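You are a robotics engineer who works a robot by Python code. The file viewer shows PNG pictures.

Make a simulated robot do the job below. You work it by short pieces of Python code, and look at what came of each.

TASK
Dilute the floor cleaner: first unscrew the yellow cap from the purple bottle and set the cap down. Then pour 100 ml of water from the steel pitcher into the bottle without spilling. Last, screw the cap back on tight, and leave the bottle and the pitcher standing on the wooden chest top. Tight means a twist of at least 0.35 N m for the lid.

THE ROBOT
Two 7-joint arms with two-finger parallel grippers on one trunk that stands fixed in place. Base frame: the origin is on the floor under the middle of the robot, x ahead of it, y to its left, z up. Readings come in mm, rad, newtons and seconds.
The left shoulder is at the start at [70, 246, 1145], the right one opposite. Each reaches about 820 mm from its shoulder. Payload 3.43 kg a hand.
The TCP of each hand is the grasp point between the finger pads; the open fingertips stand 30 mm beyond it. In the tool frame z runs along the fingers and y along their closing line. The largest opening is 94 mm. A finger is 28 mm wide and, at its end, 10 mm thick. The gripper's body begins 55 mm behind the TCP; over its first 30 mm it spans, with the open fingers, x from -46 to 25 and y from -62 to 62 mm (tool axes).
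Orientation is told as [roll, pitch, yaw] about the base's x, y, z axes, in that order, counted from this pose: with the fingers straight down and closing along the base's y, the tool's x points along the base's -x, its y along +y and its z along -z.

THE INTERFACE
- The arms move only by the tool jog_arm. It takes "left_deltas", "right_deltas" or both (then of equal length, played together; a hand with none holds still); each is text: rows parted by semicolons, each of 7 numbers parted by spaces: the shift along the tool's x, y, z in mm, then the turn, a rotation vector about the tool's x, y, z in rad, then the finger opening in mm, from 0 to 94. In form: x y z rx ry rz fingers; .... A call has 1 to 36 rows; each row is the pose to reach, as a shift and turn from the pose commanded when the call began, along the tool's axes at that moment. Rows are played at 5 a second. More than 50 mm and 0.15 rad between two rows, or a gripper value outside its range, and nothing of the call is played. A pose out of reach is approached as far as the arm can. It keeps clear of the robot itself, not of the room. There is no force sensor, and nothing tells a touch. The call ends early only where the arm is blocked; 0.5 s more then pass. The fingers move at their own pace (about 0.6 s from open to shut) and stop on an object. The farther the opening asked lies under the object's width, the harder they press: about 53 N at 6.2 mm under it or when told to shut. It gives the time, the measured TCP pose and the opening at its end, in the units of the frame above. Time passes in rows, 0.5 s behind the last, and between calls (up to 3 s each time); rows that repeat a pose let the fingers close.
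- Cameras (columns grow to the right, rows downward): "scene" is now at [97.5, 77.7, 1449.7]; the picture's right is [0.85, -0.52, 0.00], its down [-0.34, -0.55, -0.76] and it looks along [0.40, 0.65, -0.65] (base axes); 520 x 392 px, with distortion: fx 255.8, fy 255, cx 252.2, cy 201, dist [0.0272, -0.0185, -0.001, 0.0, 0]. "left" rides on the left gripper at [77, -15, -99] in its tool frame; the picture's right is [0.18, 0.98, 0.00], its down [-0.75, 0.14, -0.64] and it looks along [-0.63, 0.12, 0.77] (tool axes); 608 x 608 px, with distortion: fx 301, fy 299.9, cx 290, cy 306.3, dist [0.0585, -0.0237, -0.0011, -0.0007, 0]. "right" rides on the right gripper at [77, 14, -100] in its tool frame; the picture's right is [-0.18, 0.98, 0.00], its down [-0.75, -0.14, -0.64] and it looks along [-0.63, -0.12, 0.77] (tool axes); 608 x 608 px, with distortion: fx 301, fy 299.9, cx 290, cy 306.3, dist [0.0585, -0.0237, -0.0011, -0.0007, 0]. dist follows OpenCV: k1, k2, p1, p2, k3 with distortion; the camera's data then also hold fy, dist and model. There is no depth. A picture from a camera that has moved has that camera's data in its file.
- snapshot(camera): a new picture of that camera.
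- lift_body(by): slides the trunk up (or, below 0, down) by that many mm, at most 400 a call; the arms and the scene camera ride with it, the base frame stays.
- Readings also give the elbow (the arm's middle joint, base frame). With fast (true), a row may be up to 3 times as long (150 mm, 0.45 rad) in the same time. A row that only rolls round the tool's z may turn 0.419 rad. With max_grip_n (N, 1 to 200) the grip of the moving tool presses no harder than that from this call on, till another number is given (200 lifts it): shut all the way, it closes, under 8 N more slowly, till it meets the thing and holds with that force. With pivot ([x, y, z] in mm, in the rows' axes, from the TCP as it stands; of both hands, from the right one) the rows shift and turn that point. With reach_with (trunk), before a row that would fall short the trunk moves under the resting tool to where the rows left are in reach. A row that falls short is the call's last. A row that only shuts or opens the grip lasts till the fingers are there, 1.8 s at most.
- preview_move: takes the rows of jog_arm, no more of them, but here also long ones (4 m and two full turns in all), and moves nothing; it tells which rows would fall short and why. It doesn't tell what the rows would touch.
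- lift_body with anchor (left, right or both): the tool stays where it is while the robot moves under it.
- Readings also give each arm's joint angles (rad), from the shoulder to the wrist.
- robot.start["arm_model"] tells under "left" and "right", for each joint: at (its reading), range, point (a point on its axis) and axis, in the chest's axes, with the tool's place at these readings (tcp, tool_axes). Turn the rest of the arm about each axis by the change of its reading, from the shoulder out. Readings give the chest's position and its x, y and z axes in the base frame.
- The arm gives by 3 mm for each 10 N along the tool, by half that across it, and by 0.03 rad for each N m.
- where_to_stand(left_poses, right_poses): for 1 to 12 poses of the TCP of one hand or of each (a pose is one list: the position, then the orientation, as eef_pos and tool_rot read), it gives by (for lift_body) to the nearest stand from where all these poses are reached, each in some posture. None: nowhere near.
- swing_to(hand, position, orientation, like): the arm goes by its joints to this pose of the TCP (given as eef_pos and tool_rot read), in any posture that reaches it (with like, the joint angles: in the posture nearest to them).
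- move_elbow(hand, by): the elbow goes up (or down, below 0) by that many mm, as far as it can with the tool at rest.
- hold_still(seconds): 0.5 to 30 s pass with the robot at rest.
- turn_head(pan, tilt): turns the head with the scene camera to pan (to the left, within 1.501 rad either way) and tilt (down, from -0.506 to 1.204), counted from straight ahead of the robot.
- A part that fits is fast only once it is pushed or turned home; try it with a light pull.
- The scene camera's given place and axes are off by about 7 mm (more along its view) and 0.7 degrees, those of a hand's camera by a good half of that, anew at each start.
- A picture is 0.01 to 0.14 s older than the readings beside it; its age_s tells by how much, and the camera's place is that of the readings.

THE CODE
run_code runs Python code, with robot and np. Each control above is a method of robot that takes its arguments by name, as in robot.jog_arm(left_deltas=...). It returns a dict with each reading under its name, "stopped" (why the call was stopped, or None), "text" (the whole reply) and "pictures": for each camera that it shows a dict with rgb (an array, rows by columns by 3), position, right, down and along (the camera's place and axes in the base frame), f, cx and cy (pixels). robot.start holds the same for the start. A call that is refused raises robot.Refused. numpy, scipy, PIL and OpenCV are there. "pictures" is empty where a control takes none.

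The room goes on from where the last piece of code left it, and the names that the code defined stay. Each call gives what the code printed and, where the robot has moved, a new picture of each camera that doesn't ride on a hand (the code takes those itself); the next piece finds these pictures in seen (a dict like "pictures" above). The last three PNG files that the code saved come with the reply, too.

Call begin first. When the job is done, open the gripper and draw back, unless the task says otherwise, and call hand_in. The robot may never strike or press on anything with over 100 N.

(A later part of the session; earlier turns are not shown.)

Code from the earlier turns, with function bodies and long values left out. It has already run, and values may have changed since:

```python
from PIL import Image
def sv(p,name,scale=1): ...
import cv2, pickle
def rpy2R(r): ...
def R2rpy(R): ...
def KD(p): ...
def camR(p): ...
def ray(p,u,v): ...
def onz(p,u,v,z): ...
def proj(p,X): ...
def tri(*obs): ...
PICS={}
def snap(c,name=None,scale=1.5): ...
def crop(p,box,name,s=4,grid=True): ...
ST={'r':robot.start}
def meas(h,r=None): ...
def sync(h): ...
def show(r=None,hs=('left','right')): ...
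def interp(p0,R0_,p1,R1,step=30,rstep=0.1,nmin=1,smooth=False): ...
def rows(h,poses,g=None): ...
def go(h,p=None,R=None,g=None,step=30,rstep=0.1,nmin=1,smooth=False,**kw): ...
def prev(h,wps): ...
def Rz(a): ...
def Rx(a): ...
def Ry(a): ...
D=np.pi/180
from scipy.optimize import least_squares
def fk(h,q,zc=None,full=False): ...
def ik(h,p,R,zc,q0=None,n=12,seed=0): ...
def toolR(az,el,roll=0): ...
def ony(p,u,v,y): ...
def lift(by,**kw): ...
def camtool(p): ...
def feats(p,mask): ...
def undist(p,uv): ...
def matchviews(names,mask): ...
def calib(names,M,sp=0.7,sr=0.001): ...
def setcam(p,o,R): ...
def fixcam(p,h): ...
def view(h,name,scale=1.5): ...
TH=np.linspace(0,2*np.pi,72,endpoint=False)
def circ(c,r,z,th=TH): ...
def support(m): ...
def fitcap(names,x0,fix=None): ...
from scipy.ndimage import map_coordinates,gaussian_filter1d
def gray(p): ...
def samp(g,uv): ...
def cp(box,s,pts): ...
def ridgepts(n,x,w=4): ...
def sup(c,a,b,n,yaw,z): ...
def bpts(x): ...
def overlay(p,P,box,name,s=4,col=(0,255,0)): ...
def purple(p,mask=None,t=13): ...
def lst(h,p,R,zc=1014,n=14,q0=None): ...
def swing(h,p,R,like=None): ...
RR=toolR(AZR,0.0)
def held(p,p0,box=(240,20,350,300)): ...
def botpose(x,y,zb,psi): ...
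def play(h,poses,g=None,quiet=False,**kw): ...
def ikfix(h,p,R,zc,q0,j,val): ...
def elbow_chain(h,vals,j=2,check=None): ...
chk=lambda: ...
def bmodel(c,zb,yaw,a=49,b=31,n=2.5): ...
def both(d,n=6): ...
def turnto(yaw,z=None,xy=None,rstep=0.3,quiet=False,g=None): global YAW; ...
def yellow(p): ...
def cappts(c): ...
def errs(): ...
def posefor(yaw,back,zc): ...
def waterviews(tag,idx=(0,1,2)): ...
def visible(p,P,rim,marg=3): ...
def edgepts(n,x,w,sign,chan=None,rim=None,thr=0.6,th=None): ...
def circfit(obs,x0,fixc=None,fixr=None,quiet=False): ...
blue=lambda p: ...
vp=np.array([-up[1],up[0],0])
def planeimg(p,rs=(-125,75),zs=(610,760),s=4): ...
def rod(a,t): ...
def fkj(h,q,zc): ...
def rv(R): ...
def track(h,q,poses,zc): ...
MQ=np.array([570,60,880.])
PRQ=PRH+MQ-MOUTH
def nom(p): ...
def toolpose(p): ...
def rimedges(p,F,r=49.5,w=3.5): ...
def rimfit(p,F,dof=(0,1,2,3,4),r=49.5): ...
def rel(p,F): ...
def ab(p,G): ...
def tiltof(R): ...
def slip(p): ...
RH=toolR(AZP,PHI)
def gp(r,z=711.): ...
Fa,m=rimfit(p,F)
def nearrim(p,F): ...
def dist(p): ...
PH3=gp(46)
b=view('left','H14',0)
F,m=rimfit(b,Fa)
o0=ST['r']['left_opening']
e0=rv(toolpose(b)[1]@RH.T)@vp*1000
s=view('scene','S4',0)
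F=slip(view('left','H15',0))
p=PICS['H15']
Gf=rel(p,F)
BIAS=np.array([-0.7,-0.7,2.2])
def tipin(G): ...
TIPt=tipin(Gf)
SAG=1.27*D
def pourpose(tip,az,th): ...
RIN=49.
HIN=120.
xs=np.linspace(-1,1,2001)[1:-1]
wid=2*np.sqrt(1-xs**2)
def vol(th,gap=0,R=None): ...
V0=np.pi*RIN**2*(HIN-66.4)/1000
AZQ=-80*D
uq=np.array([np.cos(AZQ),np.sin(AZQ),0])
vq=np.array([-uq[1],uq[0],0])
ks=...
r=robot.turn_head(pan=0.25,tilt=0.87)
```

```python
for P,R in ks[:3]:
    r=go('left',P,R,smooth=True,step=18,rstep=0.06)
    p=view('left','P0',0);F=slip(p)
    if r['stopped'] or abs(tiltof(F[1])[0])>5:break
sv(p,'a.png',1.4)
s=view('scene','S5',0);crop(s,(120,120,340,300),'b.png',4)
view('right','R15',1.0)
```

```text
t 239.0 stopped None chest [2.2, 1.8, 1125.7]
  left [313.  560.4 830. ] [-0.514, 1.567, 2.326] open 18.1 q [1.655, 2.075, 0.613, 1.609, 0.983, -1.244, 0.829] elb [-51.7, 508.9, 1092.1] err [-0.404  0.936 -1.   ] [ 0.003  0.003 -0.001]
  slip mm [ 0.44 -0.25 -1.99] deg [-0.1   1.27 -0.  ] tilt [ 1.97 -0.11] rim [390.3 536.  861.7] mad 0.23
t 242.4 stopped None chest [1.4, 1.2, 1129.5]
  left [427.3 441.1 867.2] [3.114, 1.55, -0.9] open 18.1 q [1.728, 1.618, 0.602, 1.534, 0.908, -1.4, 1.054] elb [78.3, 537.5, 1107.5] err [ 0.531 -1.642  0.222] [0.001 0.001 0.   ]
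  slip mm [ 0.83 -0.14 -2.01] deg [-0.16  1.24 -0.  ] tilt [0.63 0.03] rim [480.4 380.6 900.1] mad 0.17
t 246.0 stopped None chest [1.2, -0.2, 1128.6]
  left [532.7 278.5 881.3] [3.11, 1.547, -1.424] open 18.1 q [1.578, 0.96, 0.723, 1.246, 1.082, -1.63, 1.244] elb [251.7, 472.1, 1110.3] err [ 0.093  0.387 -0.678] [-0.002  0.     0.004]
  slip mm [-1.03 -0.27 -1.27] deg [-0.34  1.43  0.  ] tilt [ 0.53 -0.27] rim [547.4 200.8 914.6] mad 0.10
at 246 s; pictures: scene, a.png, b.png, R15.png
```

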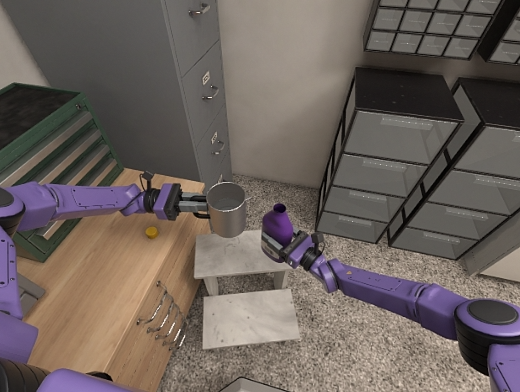

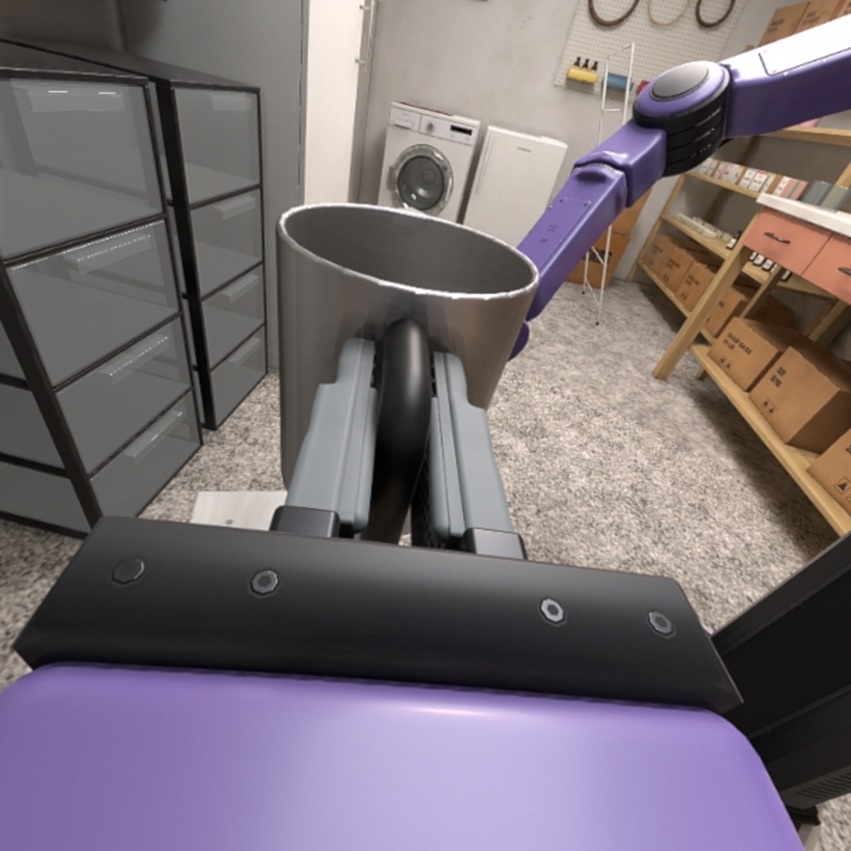

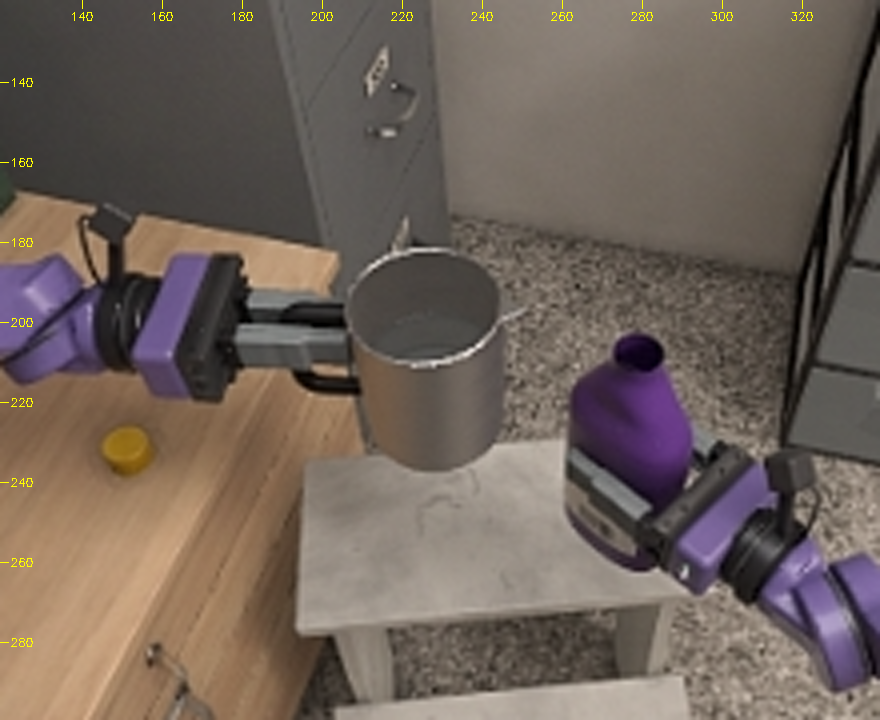

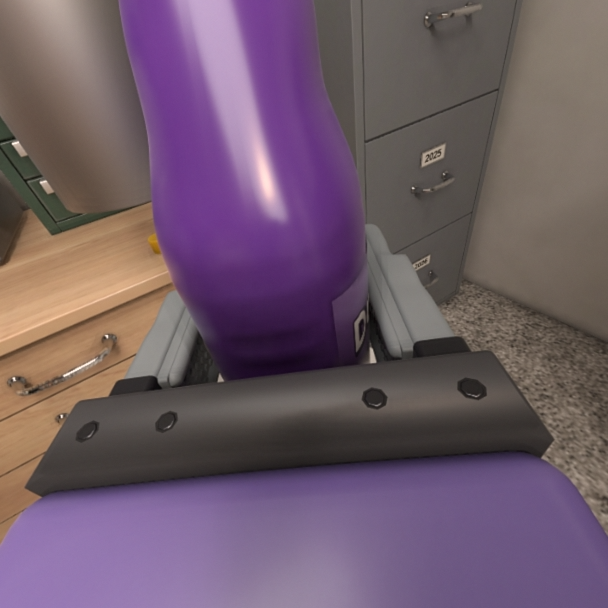

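```python
PS={'tip':MQ-75*uq+[0,0,35],'th':0.}
def pour_to(tip=None,th=None,n=None,rate=2.5*D,step=6,smooth=True):
    t0,h0=PS['tip'],PS['th'];tip=t0 if tip is None else np.array(tip,float);th=h0 if th is None else th
    n=n or max(2,int(np.ceil(1.5*max(abs(th-h0)/rate,np.linalg.norm(tip-t0)/step))))
    ps=[]
    for i in range(1,n+1):
        s=i/n
        if smooth:s=3*s*s-2*s**3
        ps.append(pourpose(t0+(tip-t0)*s,AZQ,h0+(th-h0)*s))
    r=play('left',ps,quiet=True);PS['tip'],PS['th']=tip,th
    return r
r=pour_to(MQ-32*uq+[0,0,22],42*D,rate=2.5*D);show(hs=('left','right'))
robot.hold_still(seconds=2)
p=view('left','P1',0);F=slip(p)
Pm=np.r_[circ(MQ,16.6,MQ[2],TH[::4]),[F[0]+F[1]@(BIAS+[65.9,0,-0.7])]]
overlay(p,Pm,(190,60,400,230),'a.png',5)
s=view('scene','S5',0);crop(s,(170,120,340,270),'b.png',5)
```

```text
t 251.4 stopped None chest [1.3, 0.4, 1128.8]
  left [542.3 221.9 976.2] [-0.001, 0.862, 1.747] open 18.1 q [2.409, 0.742, 0.283, 1.679, 0.426, -0.969, 1.613] elb [237.6, 434.5, 1272.7] err [-0.462  1.378  0.851] [-0.002 -0.001  0.002]
  right [567.6  55.4 759. ] [-0.745, 1.57, -2.84] open 64.4 q [1.087, 0.293, 1.115, 1.112, 1.513, -0.831, 0.251] elb [317.5, -303.4, 984.9] err [-0.6   -0.204 -1.8  ] [-0.     0.001 -0.001]
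  slip mm [ 0.34 -0.17 -1.99] deg [-0.02  1.38 -0.  ] tilt [42.57  0.14] rim [556.9 140.1 946.4] mad 0.15
at 253 s; pictures: scene, a.png, b.png
```

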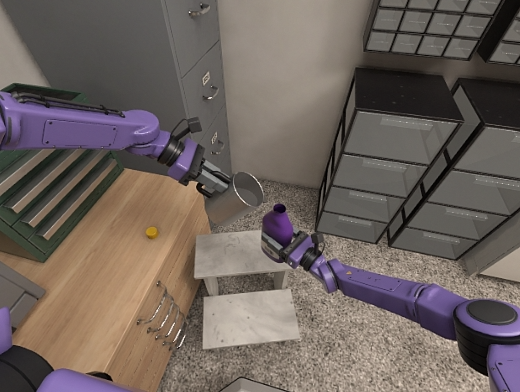

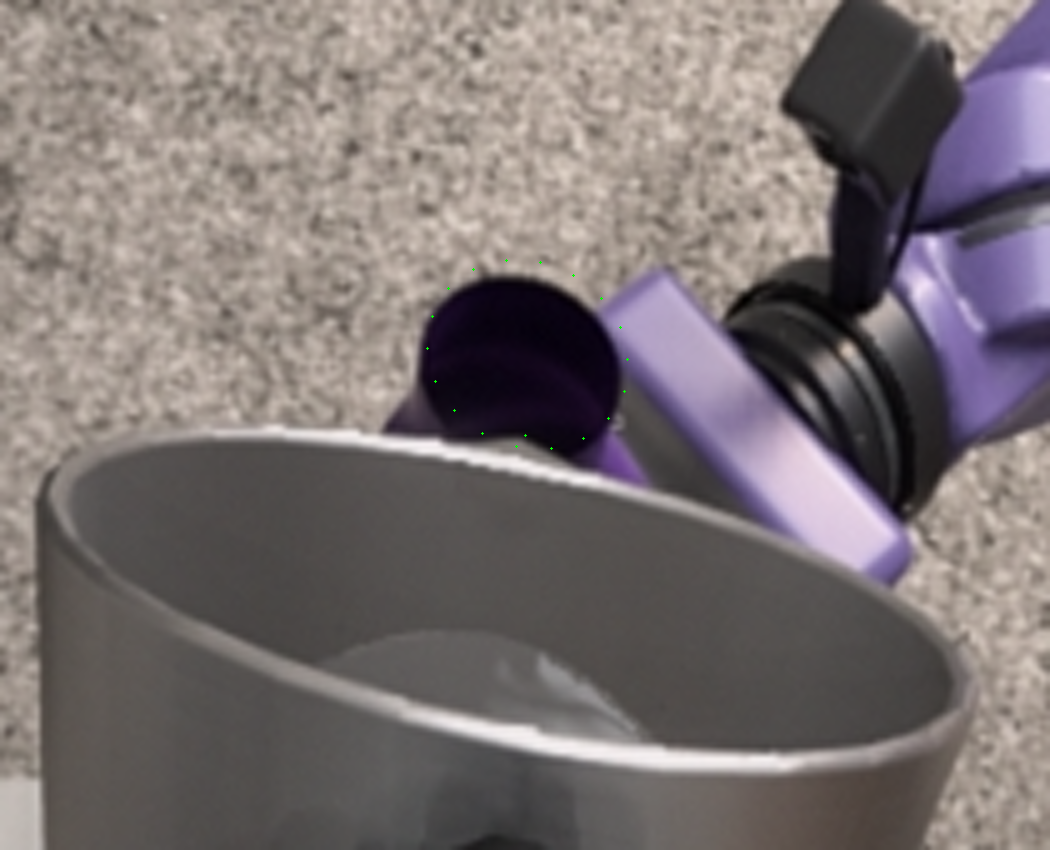

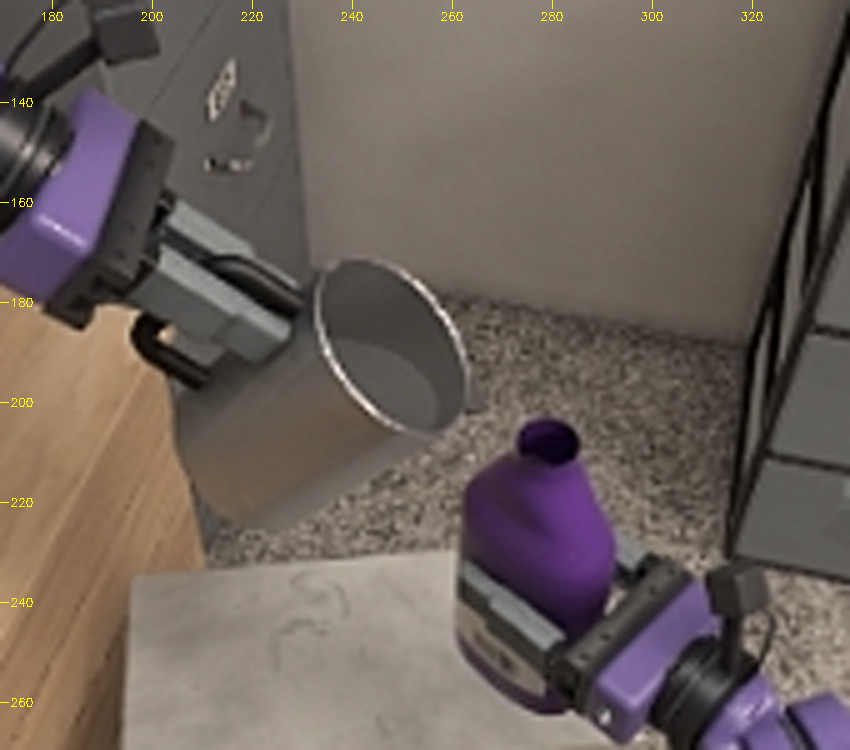

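```python
def truth(F): return F[0]+F[1]@BIAS,F[1]@Ry(-0.45*D)   # remove the fit's bias (it read 0.45 deg on the level chest)
def watergap(p,F,lo=2.5,hi=30,angs=np.linspace(-20,20,9),verbose=False):
    """distance of the water line under the rim along the front wall, from several wall lines"""
    c,R=truth(F);g=gray(p);th=np.arctan2(-R[2,0],R[2,2]);out=[]
    for a in angs*D:
        zs=np.linspace(lo,hi,int((hi-lo)*8))
        v=np.mean([samp(g,proj(p,c+np.c_[np.full(len(zs),RIN*np.cos(a+da)),np.full(len(zs),RIN*np.sin(a+da)),-zs]@R.T)) for da in(-.02,0,.02)],0)
        d=gaussian_filter1d(v,3,order=1);d[:10]=0
        k=np.nonzero(d>0.12)[0]
        if not len(k):continue
        k=k[0]+np.argmax(d[k[0]:k[0]+14])
        out.append(zs[k]-RIN*(1-np.cos(a))*np.tan(th))
    if verbose: print(np.round(out,1))
    gap=np.median(out);print('  tilt %.2f gap %.2f vol %.1f'%(th/D,gap,vol(th,gap)));return th,gap
watergap(p,F,verbose=True)
def mouthfit(p,x0,r=16.6):
    g=gray(p);out=[]
    for t in np.linspace(0,2*np.pi,48,endpoint=False):
        rr=np.linspace(r-5,r+5,61);uv=proj(p,np.c_[x0[0]+rr*np.cos(t),x0[1]+rr*np.sin(t),np.full(61,x0[2])]);v=samp(g,uv)
        if v[:8].mean()>40 or np.cos(t-AZQ)<-0.35: continue
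        d=gaussian_filter1d(v,2,order=1);k=np.nonzero(d>0.5*d.max())[0][0];k=k+np.argmax(d[k:k+8])
        if v[-10:].mean()>v[:8].mean()+20 and 3<k<57: out.append(uv[k])
    return np.array(out)
def mouth(name,z=879.):
    E=mouthfit(PICS[name],MQ);X=np.array([onz(PICS[name],u,v,z) for u,v in E])
    s=least_squares(lambda x:np.linalg.norm(X[:,:2]-x[:2],axis=1)-x[2],[*MQ[:2],16.6],loss='cauchy',f_scale=.5);print('  mouth',s.x,len(E));return np.r_[s.x[:2],z]
mouth('P1')
r=pour_to(MQ-12*uq+[0,0,14],48*D,rate=1.5*D,step=4)
robot.hold_still(seconds=3)
p=view('left','P2',0);F=slip(p);watergap(p,F,verbose=True);M2=mouth('P2')
tipw=F[0]+F[1]@(BIAS+[65.9,0,-0.7]);print('tip-mouth (along,left,up)',(tipw-M2)@np.stack([uq,vq,[0,0,1]],1))
overlay(p,np.r_[circ(M2,16.6,M2[2],TH[::4]),[tipw]],(190,80,400,230),'a.png',5)
s=view('scene','S5',0);crop(s,(210,150,320,250),'b.png',7)
```

```text
[ 1.6  2.7  3.5  9.4  9.9  4.1  3.5  2.6 24.6]
  tilt 42.12 gap 3.46 vol 544.8
  mouth [570.438  62.459  16.776] 30
  slip mm [ 0.25 -0.21 -2.01] deg [ 0.01  1.4  -0.  ] tilt [48.4  -0.17] rim [562.7 115.9 942.4] mad 0.15
[ 1.1  2.3 14.2 14.7 10.2  4.1  6.4 13.7 14.2]
  tilt 47.95 gap 10.16 vol 418.7
  mouth [571.281  63.179  16.795] 30
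tip-mouth (along,left,up) [-9.032 -0.133 15.66 ]
at 261 s; pictures: scene, a.png, b.png
```

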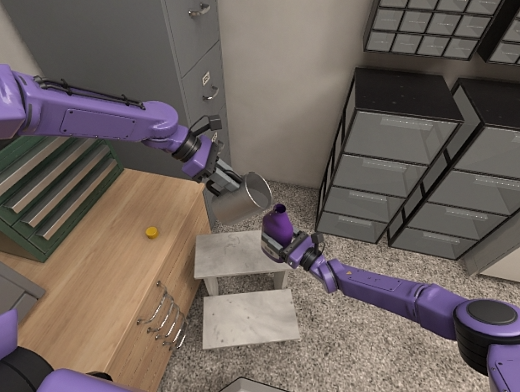

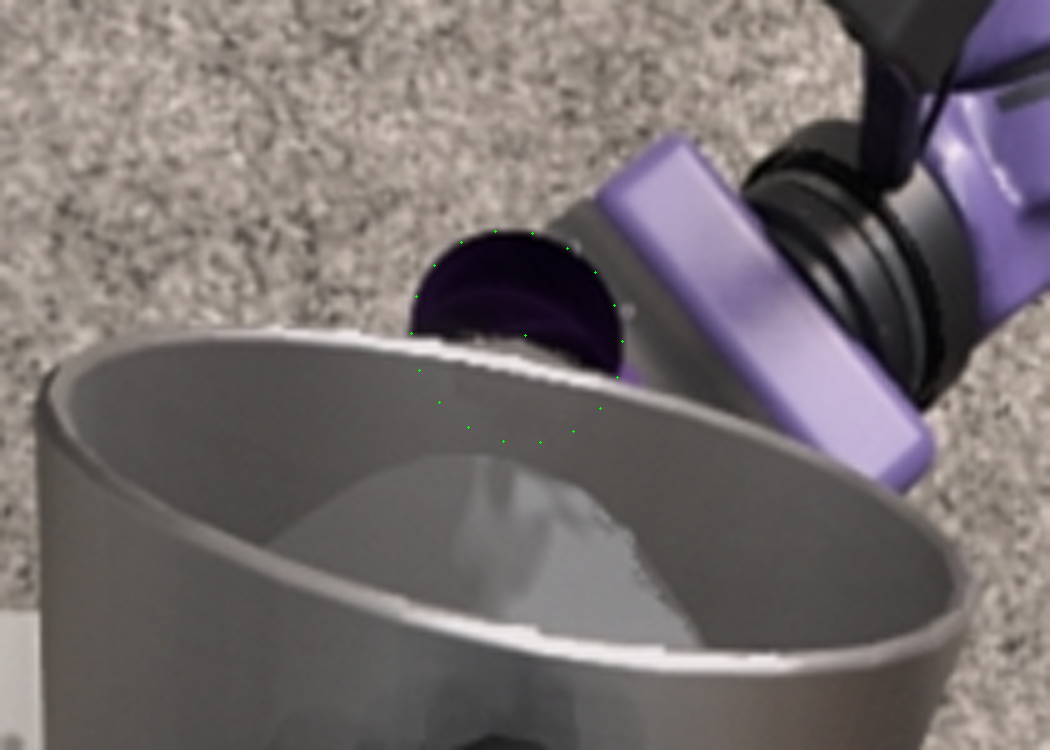

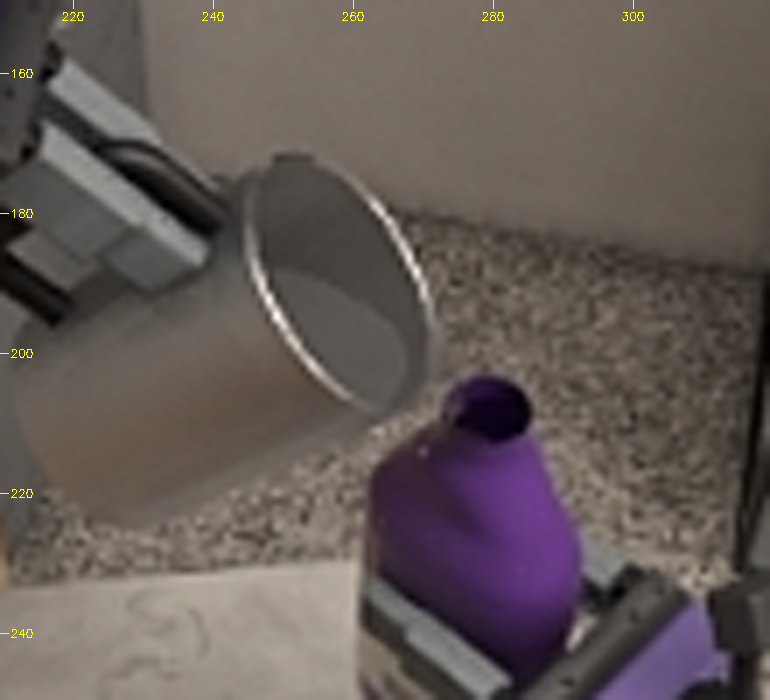

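```python
def watergap(p,F,lo=3,hi=31,angs=np.linspace(-24,24,13),verbose=False):
    c,R=truth(F);g=gray(p);th=np.arctan2(-R[2,0],R[2,2]);out=[]
    for a in angs*D:
        zs=np.linspace(lo,hi,int((hi-lo)*8))
        v=np.mean([samp(g,proj(p,c+np.c_[np.full(len(zs),RIN*np.cos(a+da)),np.full(len(zs),RIN*np.sin(a+da)),-zs]@R.T)) for da in(-.02,0,.02)],0)
        vs=gaussian_filter1d(v,3);base=np.minimum.accumulate(vs);k=np.nonzero(vs>base+7)[0]
        if not len(k):continue
        d=gaussian_filter1d(v,3,order=1);k0=max(0,k[0]-8);k=k0+np.argmax(d[k0:k[0]+8])
        out.append(zs[k]-RIN*(1-np.cos(a))*np.tan(th))
    if verbose: print(np.round(out,1))
    gap=np.median(out) if len(out) else np.nan;print('  tilt %.2f gap %.2f vol %.1f'%(th/D,gap,vol(th,gap)));return th,gap
for n in('P1','P2'): watergap(PICS[n],slip(PICS[n]),verbose=True)
BQ=np.stack([uq,vq,[0,0,1]],1)
def look(name,img=None,simg=None):
    p=view('left',name,0);F=slip(p);watergap(p,F)
    try:
        M=mouth(name);tipw=F[0]+F[1]@(BIAS+[65.9,0,-1.7]);print('  tip-mouth (along,left,up)',np.round((tipw-M)@BQ,1),errs())
    except Exception as e: print(e)
    if img: crop(p,(190,80,400,230),img,5,False)
    if simg:
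        s=view('scene',name+'s',0);crop(s,(215,150,335,290),simg,6,False)
    return p,F
TIPQ=MQ-2.0*uq+[0,0,4]
pour_to(TIPQ,48*D,step=2)
robot.hold_still(seconds=3);look('P3')
pour_to(TIPQ,51*D,rate=0.5*D)
robot.hold_still(seconds=3);look('P4','a.png','b.png')
```

```text
slip mm [ 0.34 -0.17 -1.99] deg [-0.02  1.38 -0.  ] tilt [42.57  0.14] rim [556.9 140.1 946.4] mad 0.15
[26.3 25.7 25.8 25.5 24.9 24.5 24.2 24.2 24.3 24.3 24.4 24.6 24.4]
  tilt 42.12 gap 24.49 vol 386.2
  slip mm [ 0.25 -0.21 -2.01] deg [ 0.01  1.4  -0.  ] tilt [48.4  -0.17] rim [562.7 115.9 942.4] mad 0.15
[14.8 15.3 14.7 14.2 14.5 14.9 13.8 13.7 13.6 13.5 13.8 14.2 14.2]
  tilt 47.95 gap 14.24 vol 388.0
  slip mm [ 0.3  -0.2  -2.02] deg [ 0.01  1.4  -0.  ] tilt [48.19 -0.05] rim [562.4 105.2 933.7] mad 0.15
  tilt 47.74 gap 15.17 vol 384.0
  mouth [570.9    60.772  16.761] 22
  tip-mouth (along,left,up) [-1.4 -1.4  6.4] l dp [-1.2 -0.   1.2] dr(mrad) [-8.  1.  3.] o 18.1 | r dp [-0.6  0.9 -1.2] dr(mrad) [2. 2. 0.] o 64.4
  slip mm [ 0.33 -0.24 -2.05] deg [ 0.01  1.39 -0.  ] tilt [51.66  0.08] rim [563.2 103.8 935.2] mad 0.15
  tilt 51.21 gap 10.76 vol 366.2
  mouth [571.14   57.867  13.505] 22
  tip-mouth (along,left,up) [-5.8 -0.6  5.4] l dp [ 0.8 -1.3  2. ] dr(mrad) [ 2. -0. -1.] o 18.1 | r dp [-0.5  0.7 -1.1] dr(mrad) [ 3.  5. -3.] o 64.4
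at 278 s; pictures: scene, a.png, b.png
```

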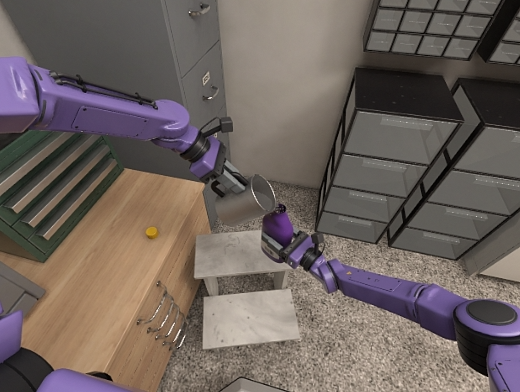

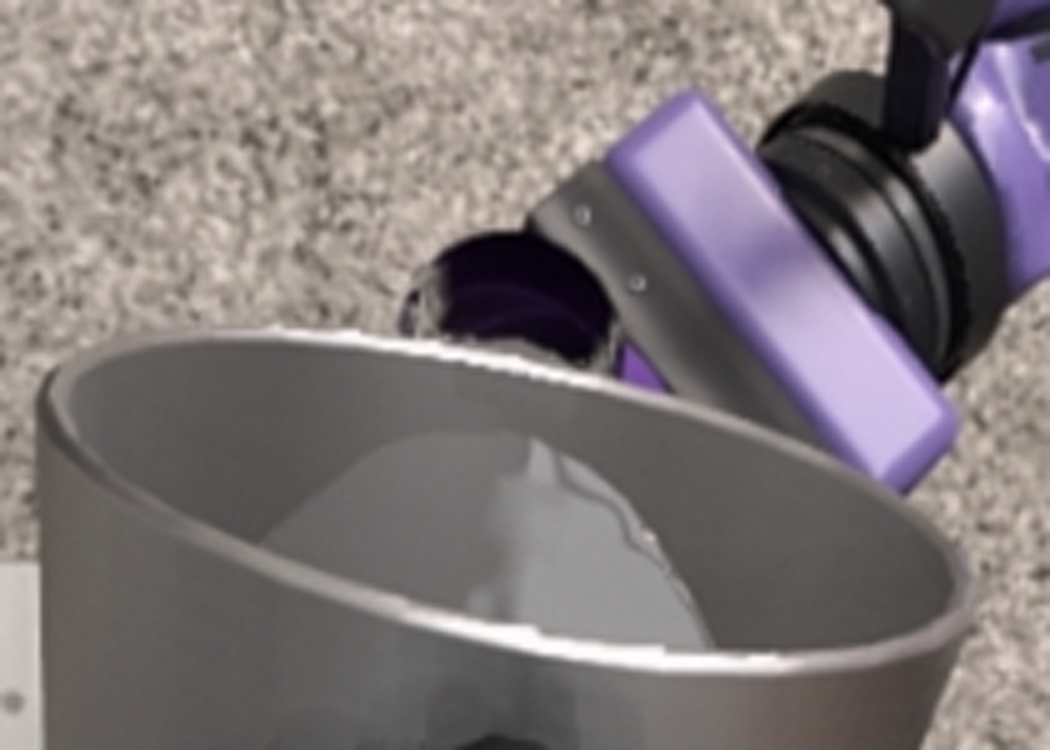

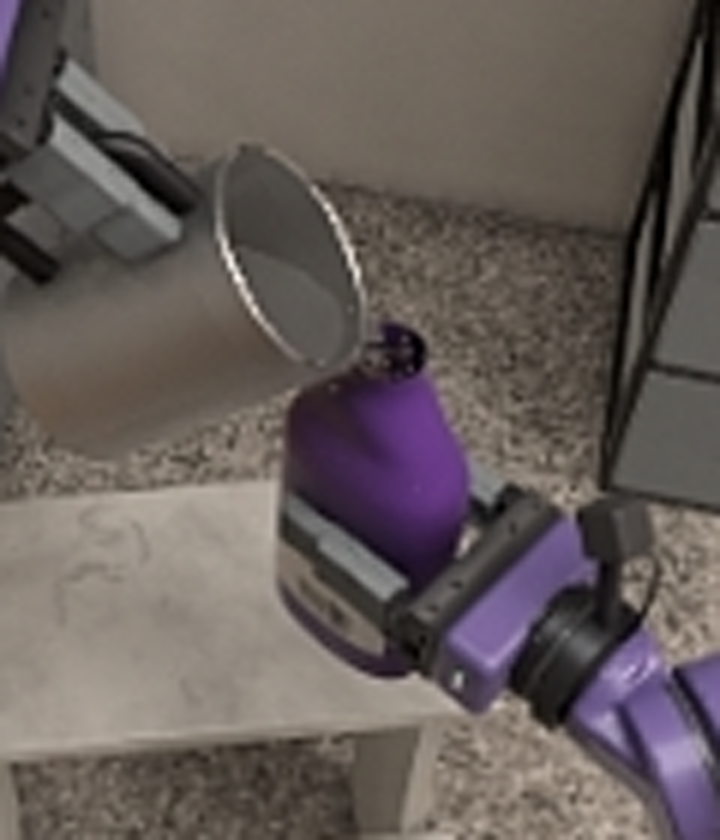

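```python
p,F=look('P5',None,None)
def zoom(p,box,s): 
    x0,y0,x1,y1=box;return cv2.resize(p['rgb'][y0:y1,x0:x1],None,fx=s,fy=s,interpolation=cv2.INTER_CUBIC)
bx=(255,110,335,180)
Image.fromarray(np.vstack([np.hstack([zoom(PICS[n],bx,7) for n in ns]) for ns in(('P2','P3'),('P4','P5'))])).save('a.png')
s=view('scene','P5s',0)
Image.fromarray(np.hstack([zoom(PICS['S5'],(190,180,320,350),5),zoom(s,(190,180,320,350),5)])).save('b.png')
view('right','R16',1.2)
```

```text
slip mm [ 0.3  -0.25 -2.03] deg [ 0.01  1.41 -0.  ] tilt [51.69  0.08] rim [563.2 103.8 935.3] mad 0.16
  tilt 51.24 gap 11.43 vol 361.0
  mouth [571.359  61.013  16.236] 24
  tip-mouth (along,left,up) [-2.7 -1.3  5.4] l dp [ 0.8 -1.3  2. ] dr(mrad) [ 2. -0. -1.] o 18.1 | r dp [-0.5  0.7 -1.1] dr(mrad) [ 3.  5. -3.] o 64.4
at 285 s; pictures: a.png, b.png, R16.png
```

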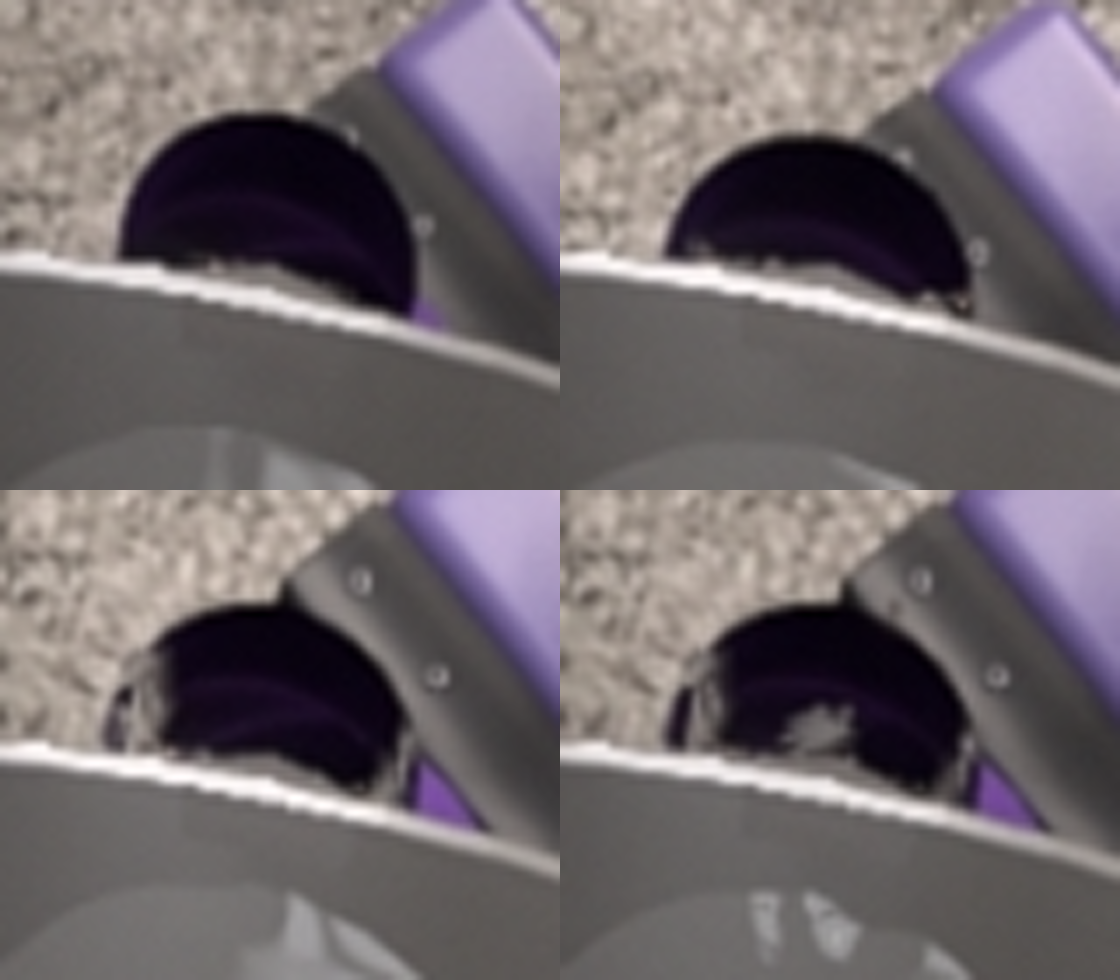

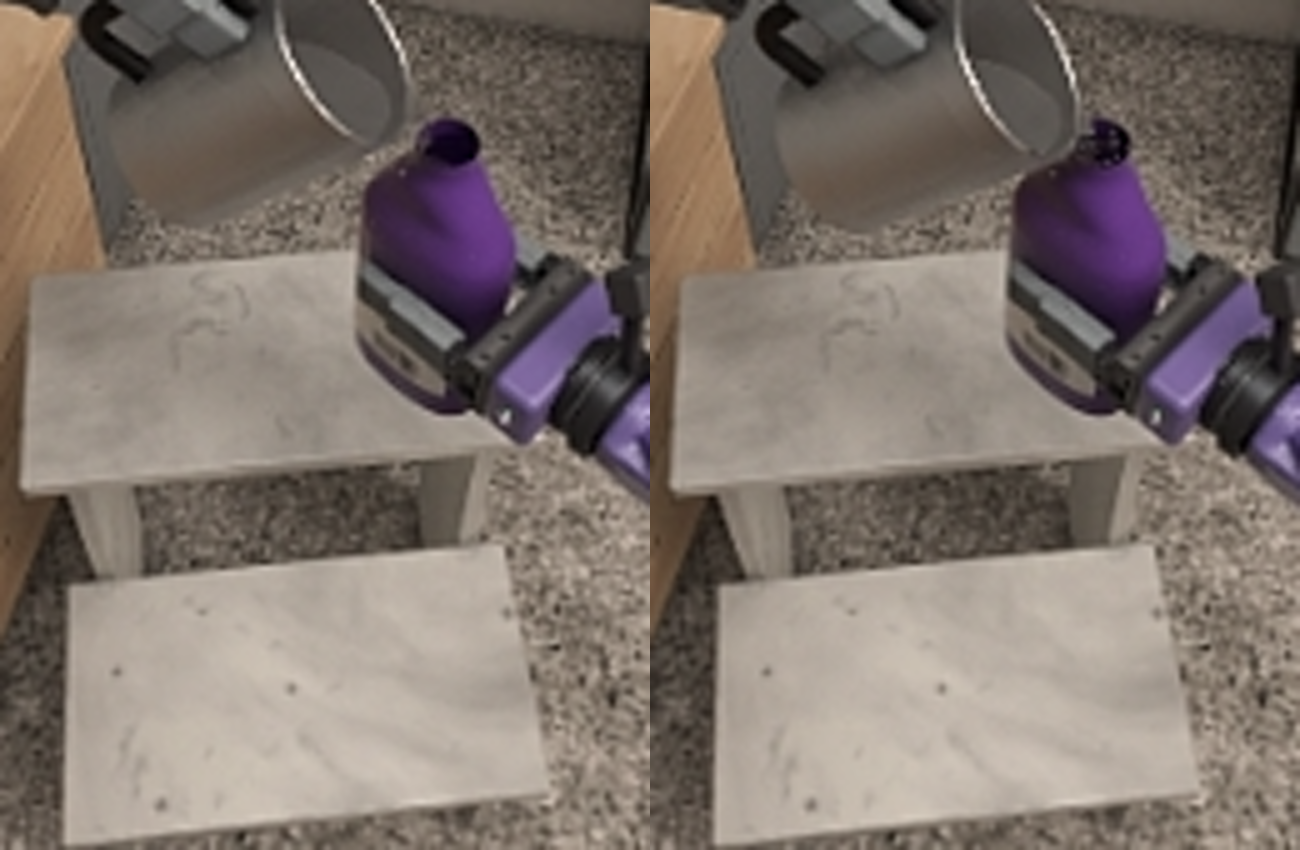

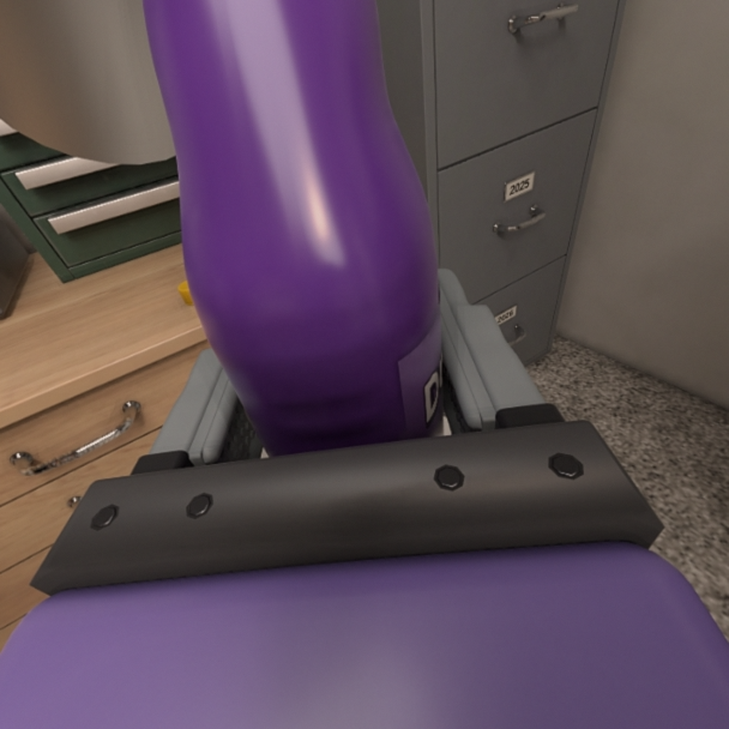

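```python
pour_to(TIPQ,45*D,rate=1.2*D)
robot.hold_still(seconds=3);look('P6')
pour_to(MQ-32*uq+[0,0,22],42*D,rate=1.5*D,step=5)
robot.hold_still(seconds=2);look('P7')
pour_to(MQ-60*uq+150*vq+[0,0,25],35*D,rate=1.5*D,step=12)
robot.hold_still(seconds=1)
p=view('left','P8',0)
overlay(p,[[570,62,485]],(280,0,608,400),'a.png',3,(255,0,0))
```

```text
slip mm [ 0.33 -0.23 -1.99] deg [ 0.    1.39 -0.  ] tilt [45.29  0.16] rim [562.7 108.9 931.3] mad 0.15
  tilt 44.84 gap 24.78 vol 350.7
  mouth [571.754  61.127  16.699] 23
  tip-mouth (along,left,up) [-2.4 -1.4  6.3] l dp [-1.   1.3 -0.6] dr(mrad) [-5. -2. -3.] o 17.9 | r dp [-0.5  1.  -1.2] dr(mrad) [ 3.  4. -1.] o 64.4
  slip mm [ 0.24 -0.21 -1.95] deg [-0.    1.41 -0.  ] tilt [42.63 -0.03] rim [557.3 139.9 945.6] mad 0.15
  tilt 42.18 gap 29.56 vol 347.3
  mouth [571.05   62.062  16.589] 28
  tip-mouth (along,left,up) [-30.7  -0.9  22.9] l dp [-0.3 -0.1 -0.1] dr(mrad) [-2.  0. -2.] o 17.9 | r dp [-0.2  0.7 -0.2] dr(mrad) [-0.  1. -1.] o 64.4
at 303 s; pictures: scene, a.png
```

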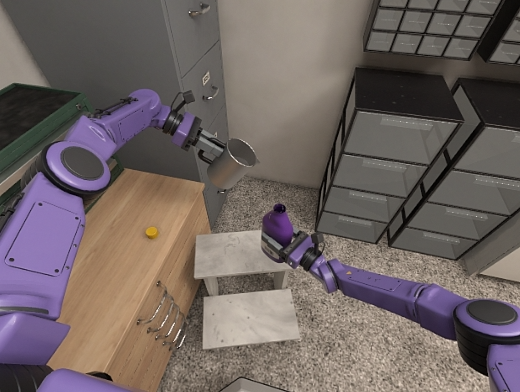

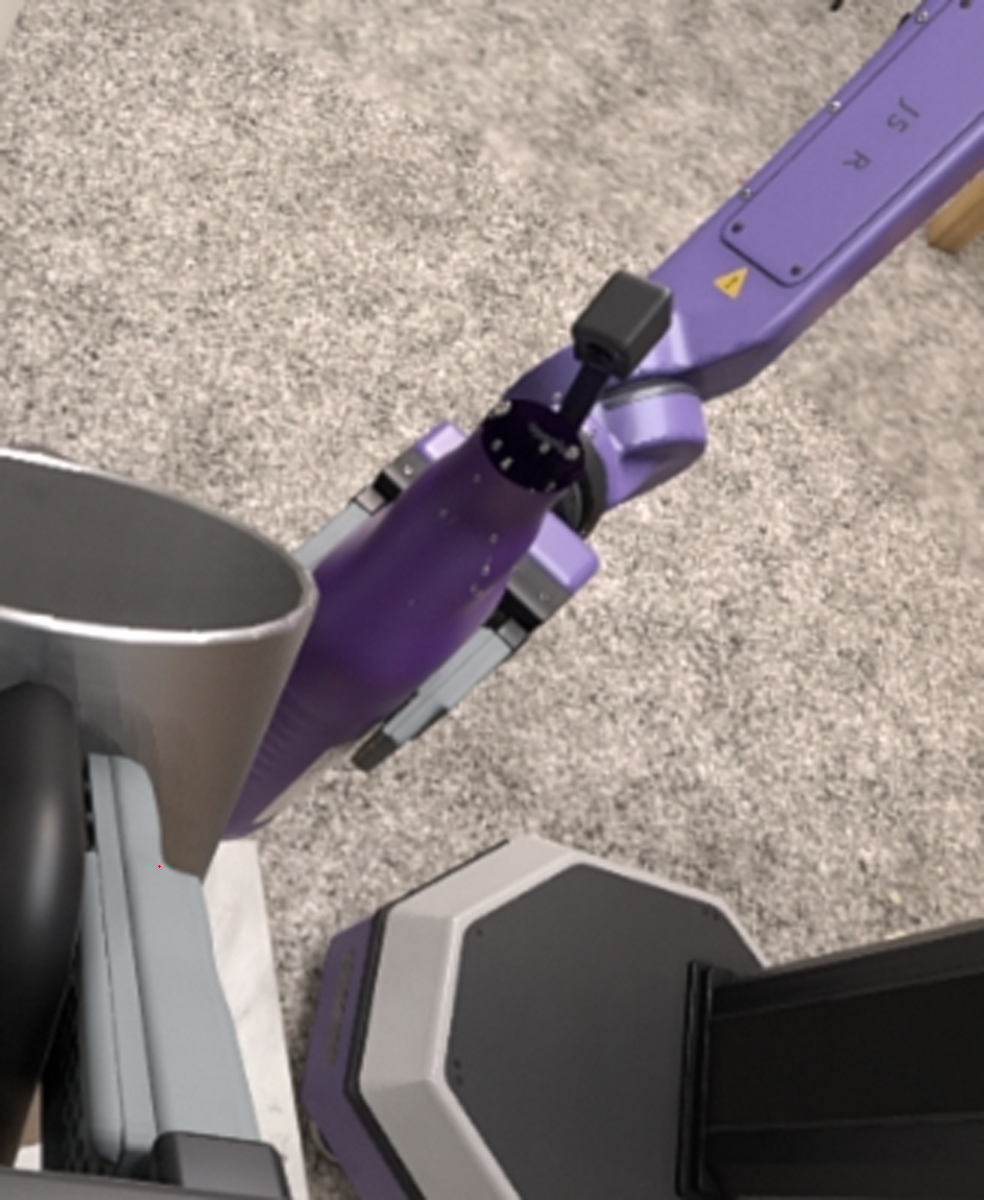

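```python
crop(PICS['P8'],(395,120,495,240),'c.png',8,False)
r=go('right',PRQ+[-70,-110,20],RR,smooth=True,step=12)
s=view('scene','S6',0)
a=overlay(s,[[570,62,485]],(190,215,320,355),None,6,(255,0,0))
Image.fromarray(a).save('a.png')
q=view('right','R17',0);print(proj(q,[570,62,485]));overlay(q,[[570,62,485]],(0,150,608,450),'b.png',2,(255,0,0))
```

```text
t 307.2 stopped None chest [1.4, 0.4, 1128.8]
  right [497.5 -54.7 779.9] [-0.714, 1.57, -2.81] open 64.4 q [1.143, 0.728, 1.056, 1.585, 1.47, -0.881, 0.145] elb [276.2, -420.5, 1018.1] err [-0.7   -0.304 -0.9  ] [-0.     0.001 -0.002]
[[331.407 400.73 ]]
at 307 s; pictures: scene, c.png, a.png, b.png
```

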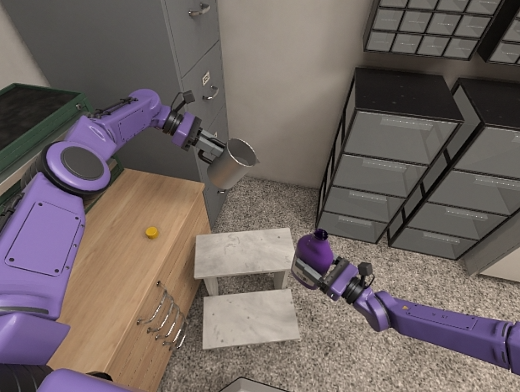

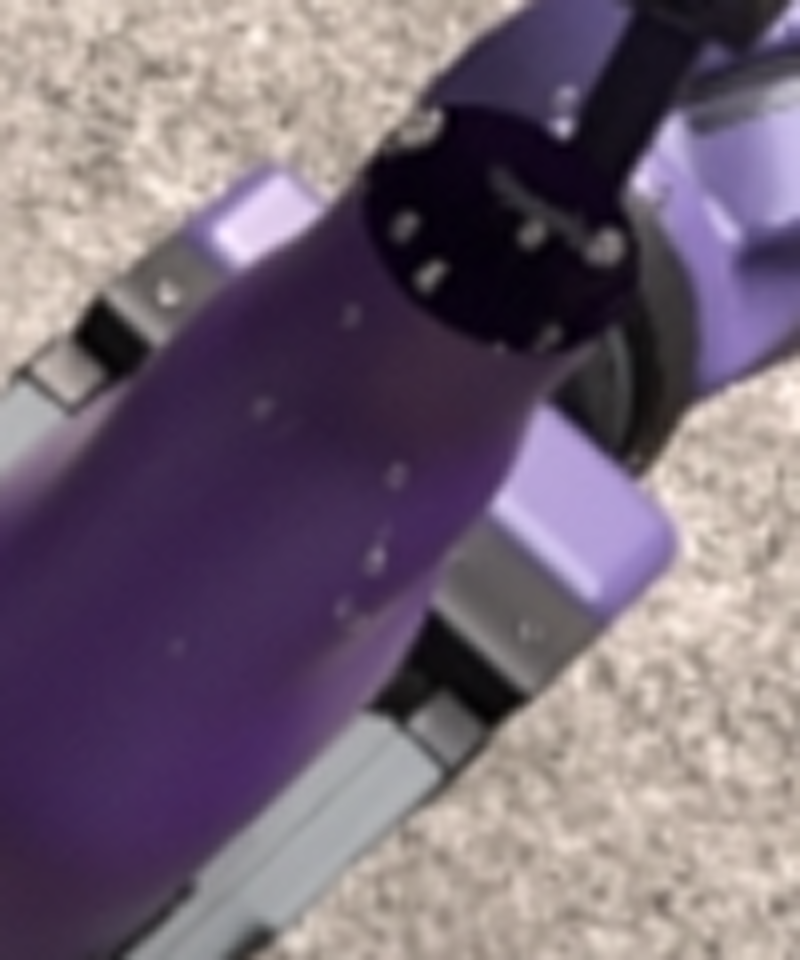

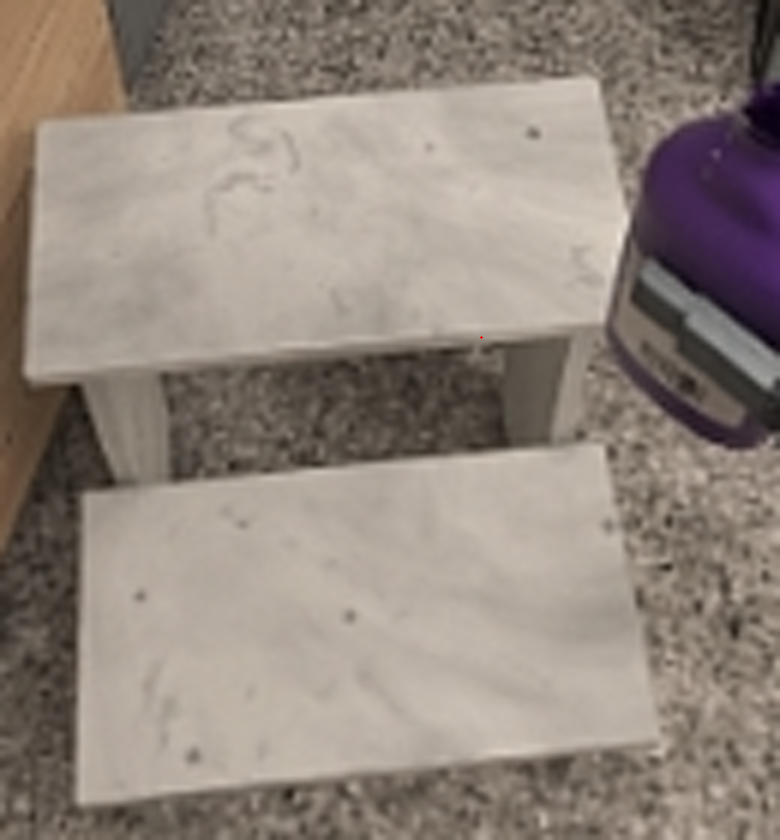

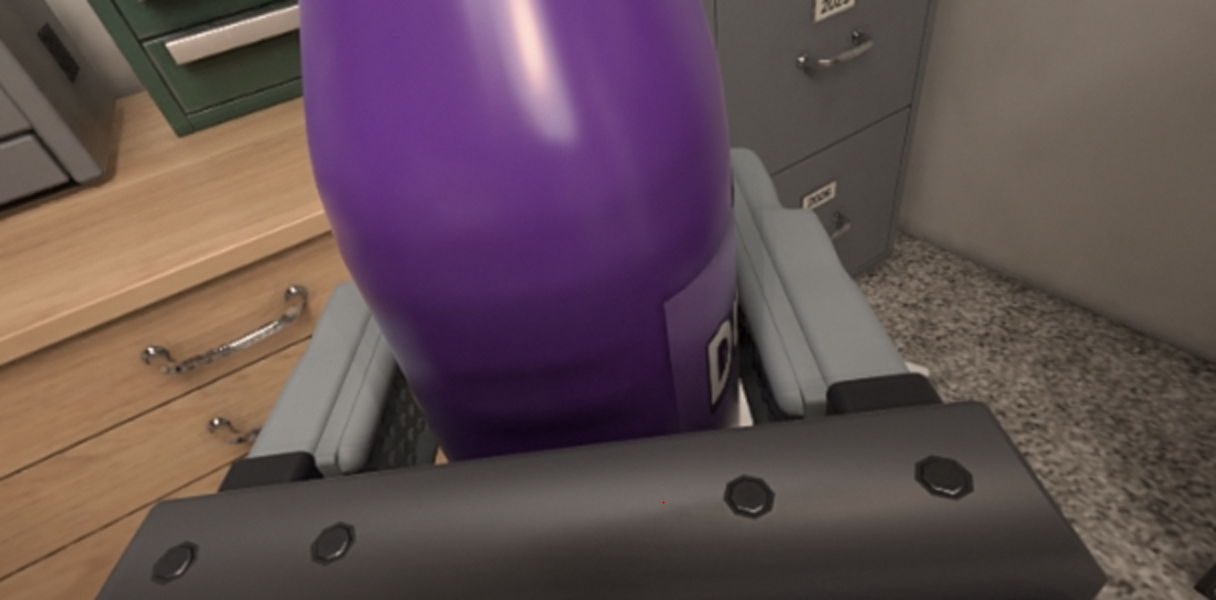

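```python
r=go('right',PRQ,RR,smooth=True,step=12)
pour_to(MQ-40*uq+[0,0,25],40*D,rate=1.0*D,step=10)
TIPQ=MQ+2.5*uq+1.0*vq+[0,0,3]
pour_to(TIPQ+[0,0,7],43.5*D,rate=0.6*D,step=3)
robot.hold_still(seconds=4);look('P9')
pour_to(TIPQ+[0,0,2],46*D,rate=0.4*D,step=1.5)
robot.hold_still(seconds=4);look('P10')
pour_to(TIPQ,48*D,rate=0.4*D,step=1.5)
robot.hold_still(seconds=4);look('P11','a.png','b.png')
```

```text
t 311.0 stopped None chest [1.4, 0.6, 1128.8]
  right [567.3  55.3 759.3] [-0.735, 1.568, -2.831] open 64.4 q [1.077, 0.3, 1.134, 1.112, 1.487, -0.82, 0.255] elb [313.5, -307.3, 984.5] err [-0.9   -0.304 -1.5  ] [-0.001  0.003 -0.002]
  slip mm [ 0.41 -0.24 -2.14] deg [ 0.02  1.45 -0.  ] tilt [44.2  -0.03] rim [565.5 104.5 933.7] mad 0.17
  tilt 43.75 gap 26.98 vol 347.8
  mouth [571.782  60.834  16.317] 13
  tip-mouth (along,left,up) [3.  0.6 9.6] l dp [0.4 0.4 1.4] dr(mrad) [-2.  2. -1.] o 17.9 | r dp [-1.1 -0.4 -1.5] dr(mrad) [-1.  4. -1.] o 64.4
  slip mm [ 0.46 -0.25 -2.14] deg [ 0.02  1.43 -0.  ] tilt [46.25  0.02] rim [564.9 103.8 933.3] mad 0.17
  tilt 45.80 gap 22.81 vol 353.2
  mouth [571.568  60.301  16.348] 19
  tip-mouth (along,left,up) [1.5 0.  7.6] l dp [ 1.3 -0.2  0.6] dr(mrad) [-9. -2. -5.] o 17.9 | r dp [ 0.1 -1.2 -0.9] dr(mrad) [ 4.  6. -4.] o 64.4
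  slip mm [ 0.46 -0.26 -2.12] deg [-0.    1.37 -0.  ] tilt [47.81  0.19] rim [564.1 101.2 933.5] mad 0.16
  tilt 47.36 gap 20.07 vol 352.9
  mouth [570.838  58.629  16.064] 18
  tip-mouth (along,left,up) [1.  0.  6.5] l dp [-0.1  1.2  1.1] dr(mrad) [-15.  -5.  -4.] o 17.9 | r dp [-0.3 -1.5 -1.3] dr(mrad) [ 7.  6. -3.] o 64.4
at 337 s; pictures: scene, a.png, b.png
```

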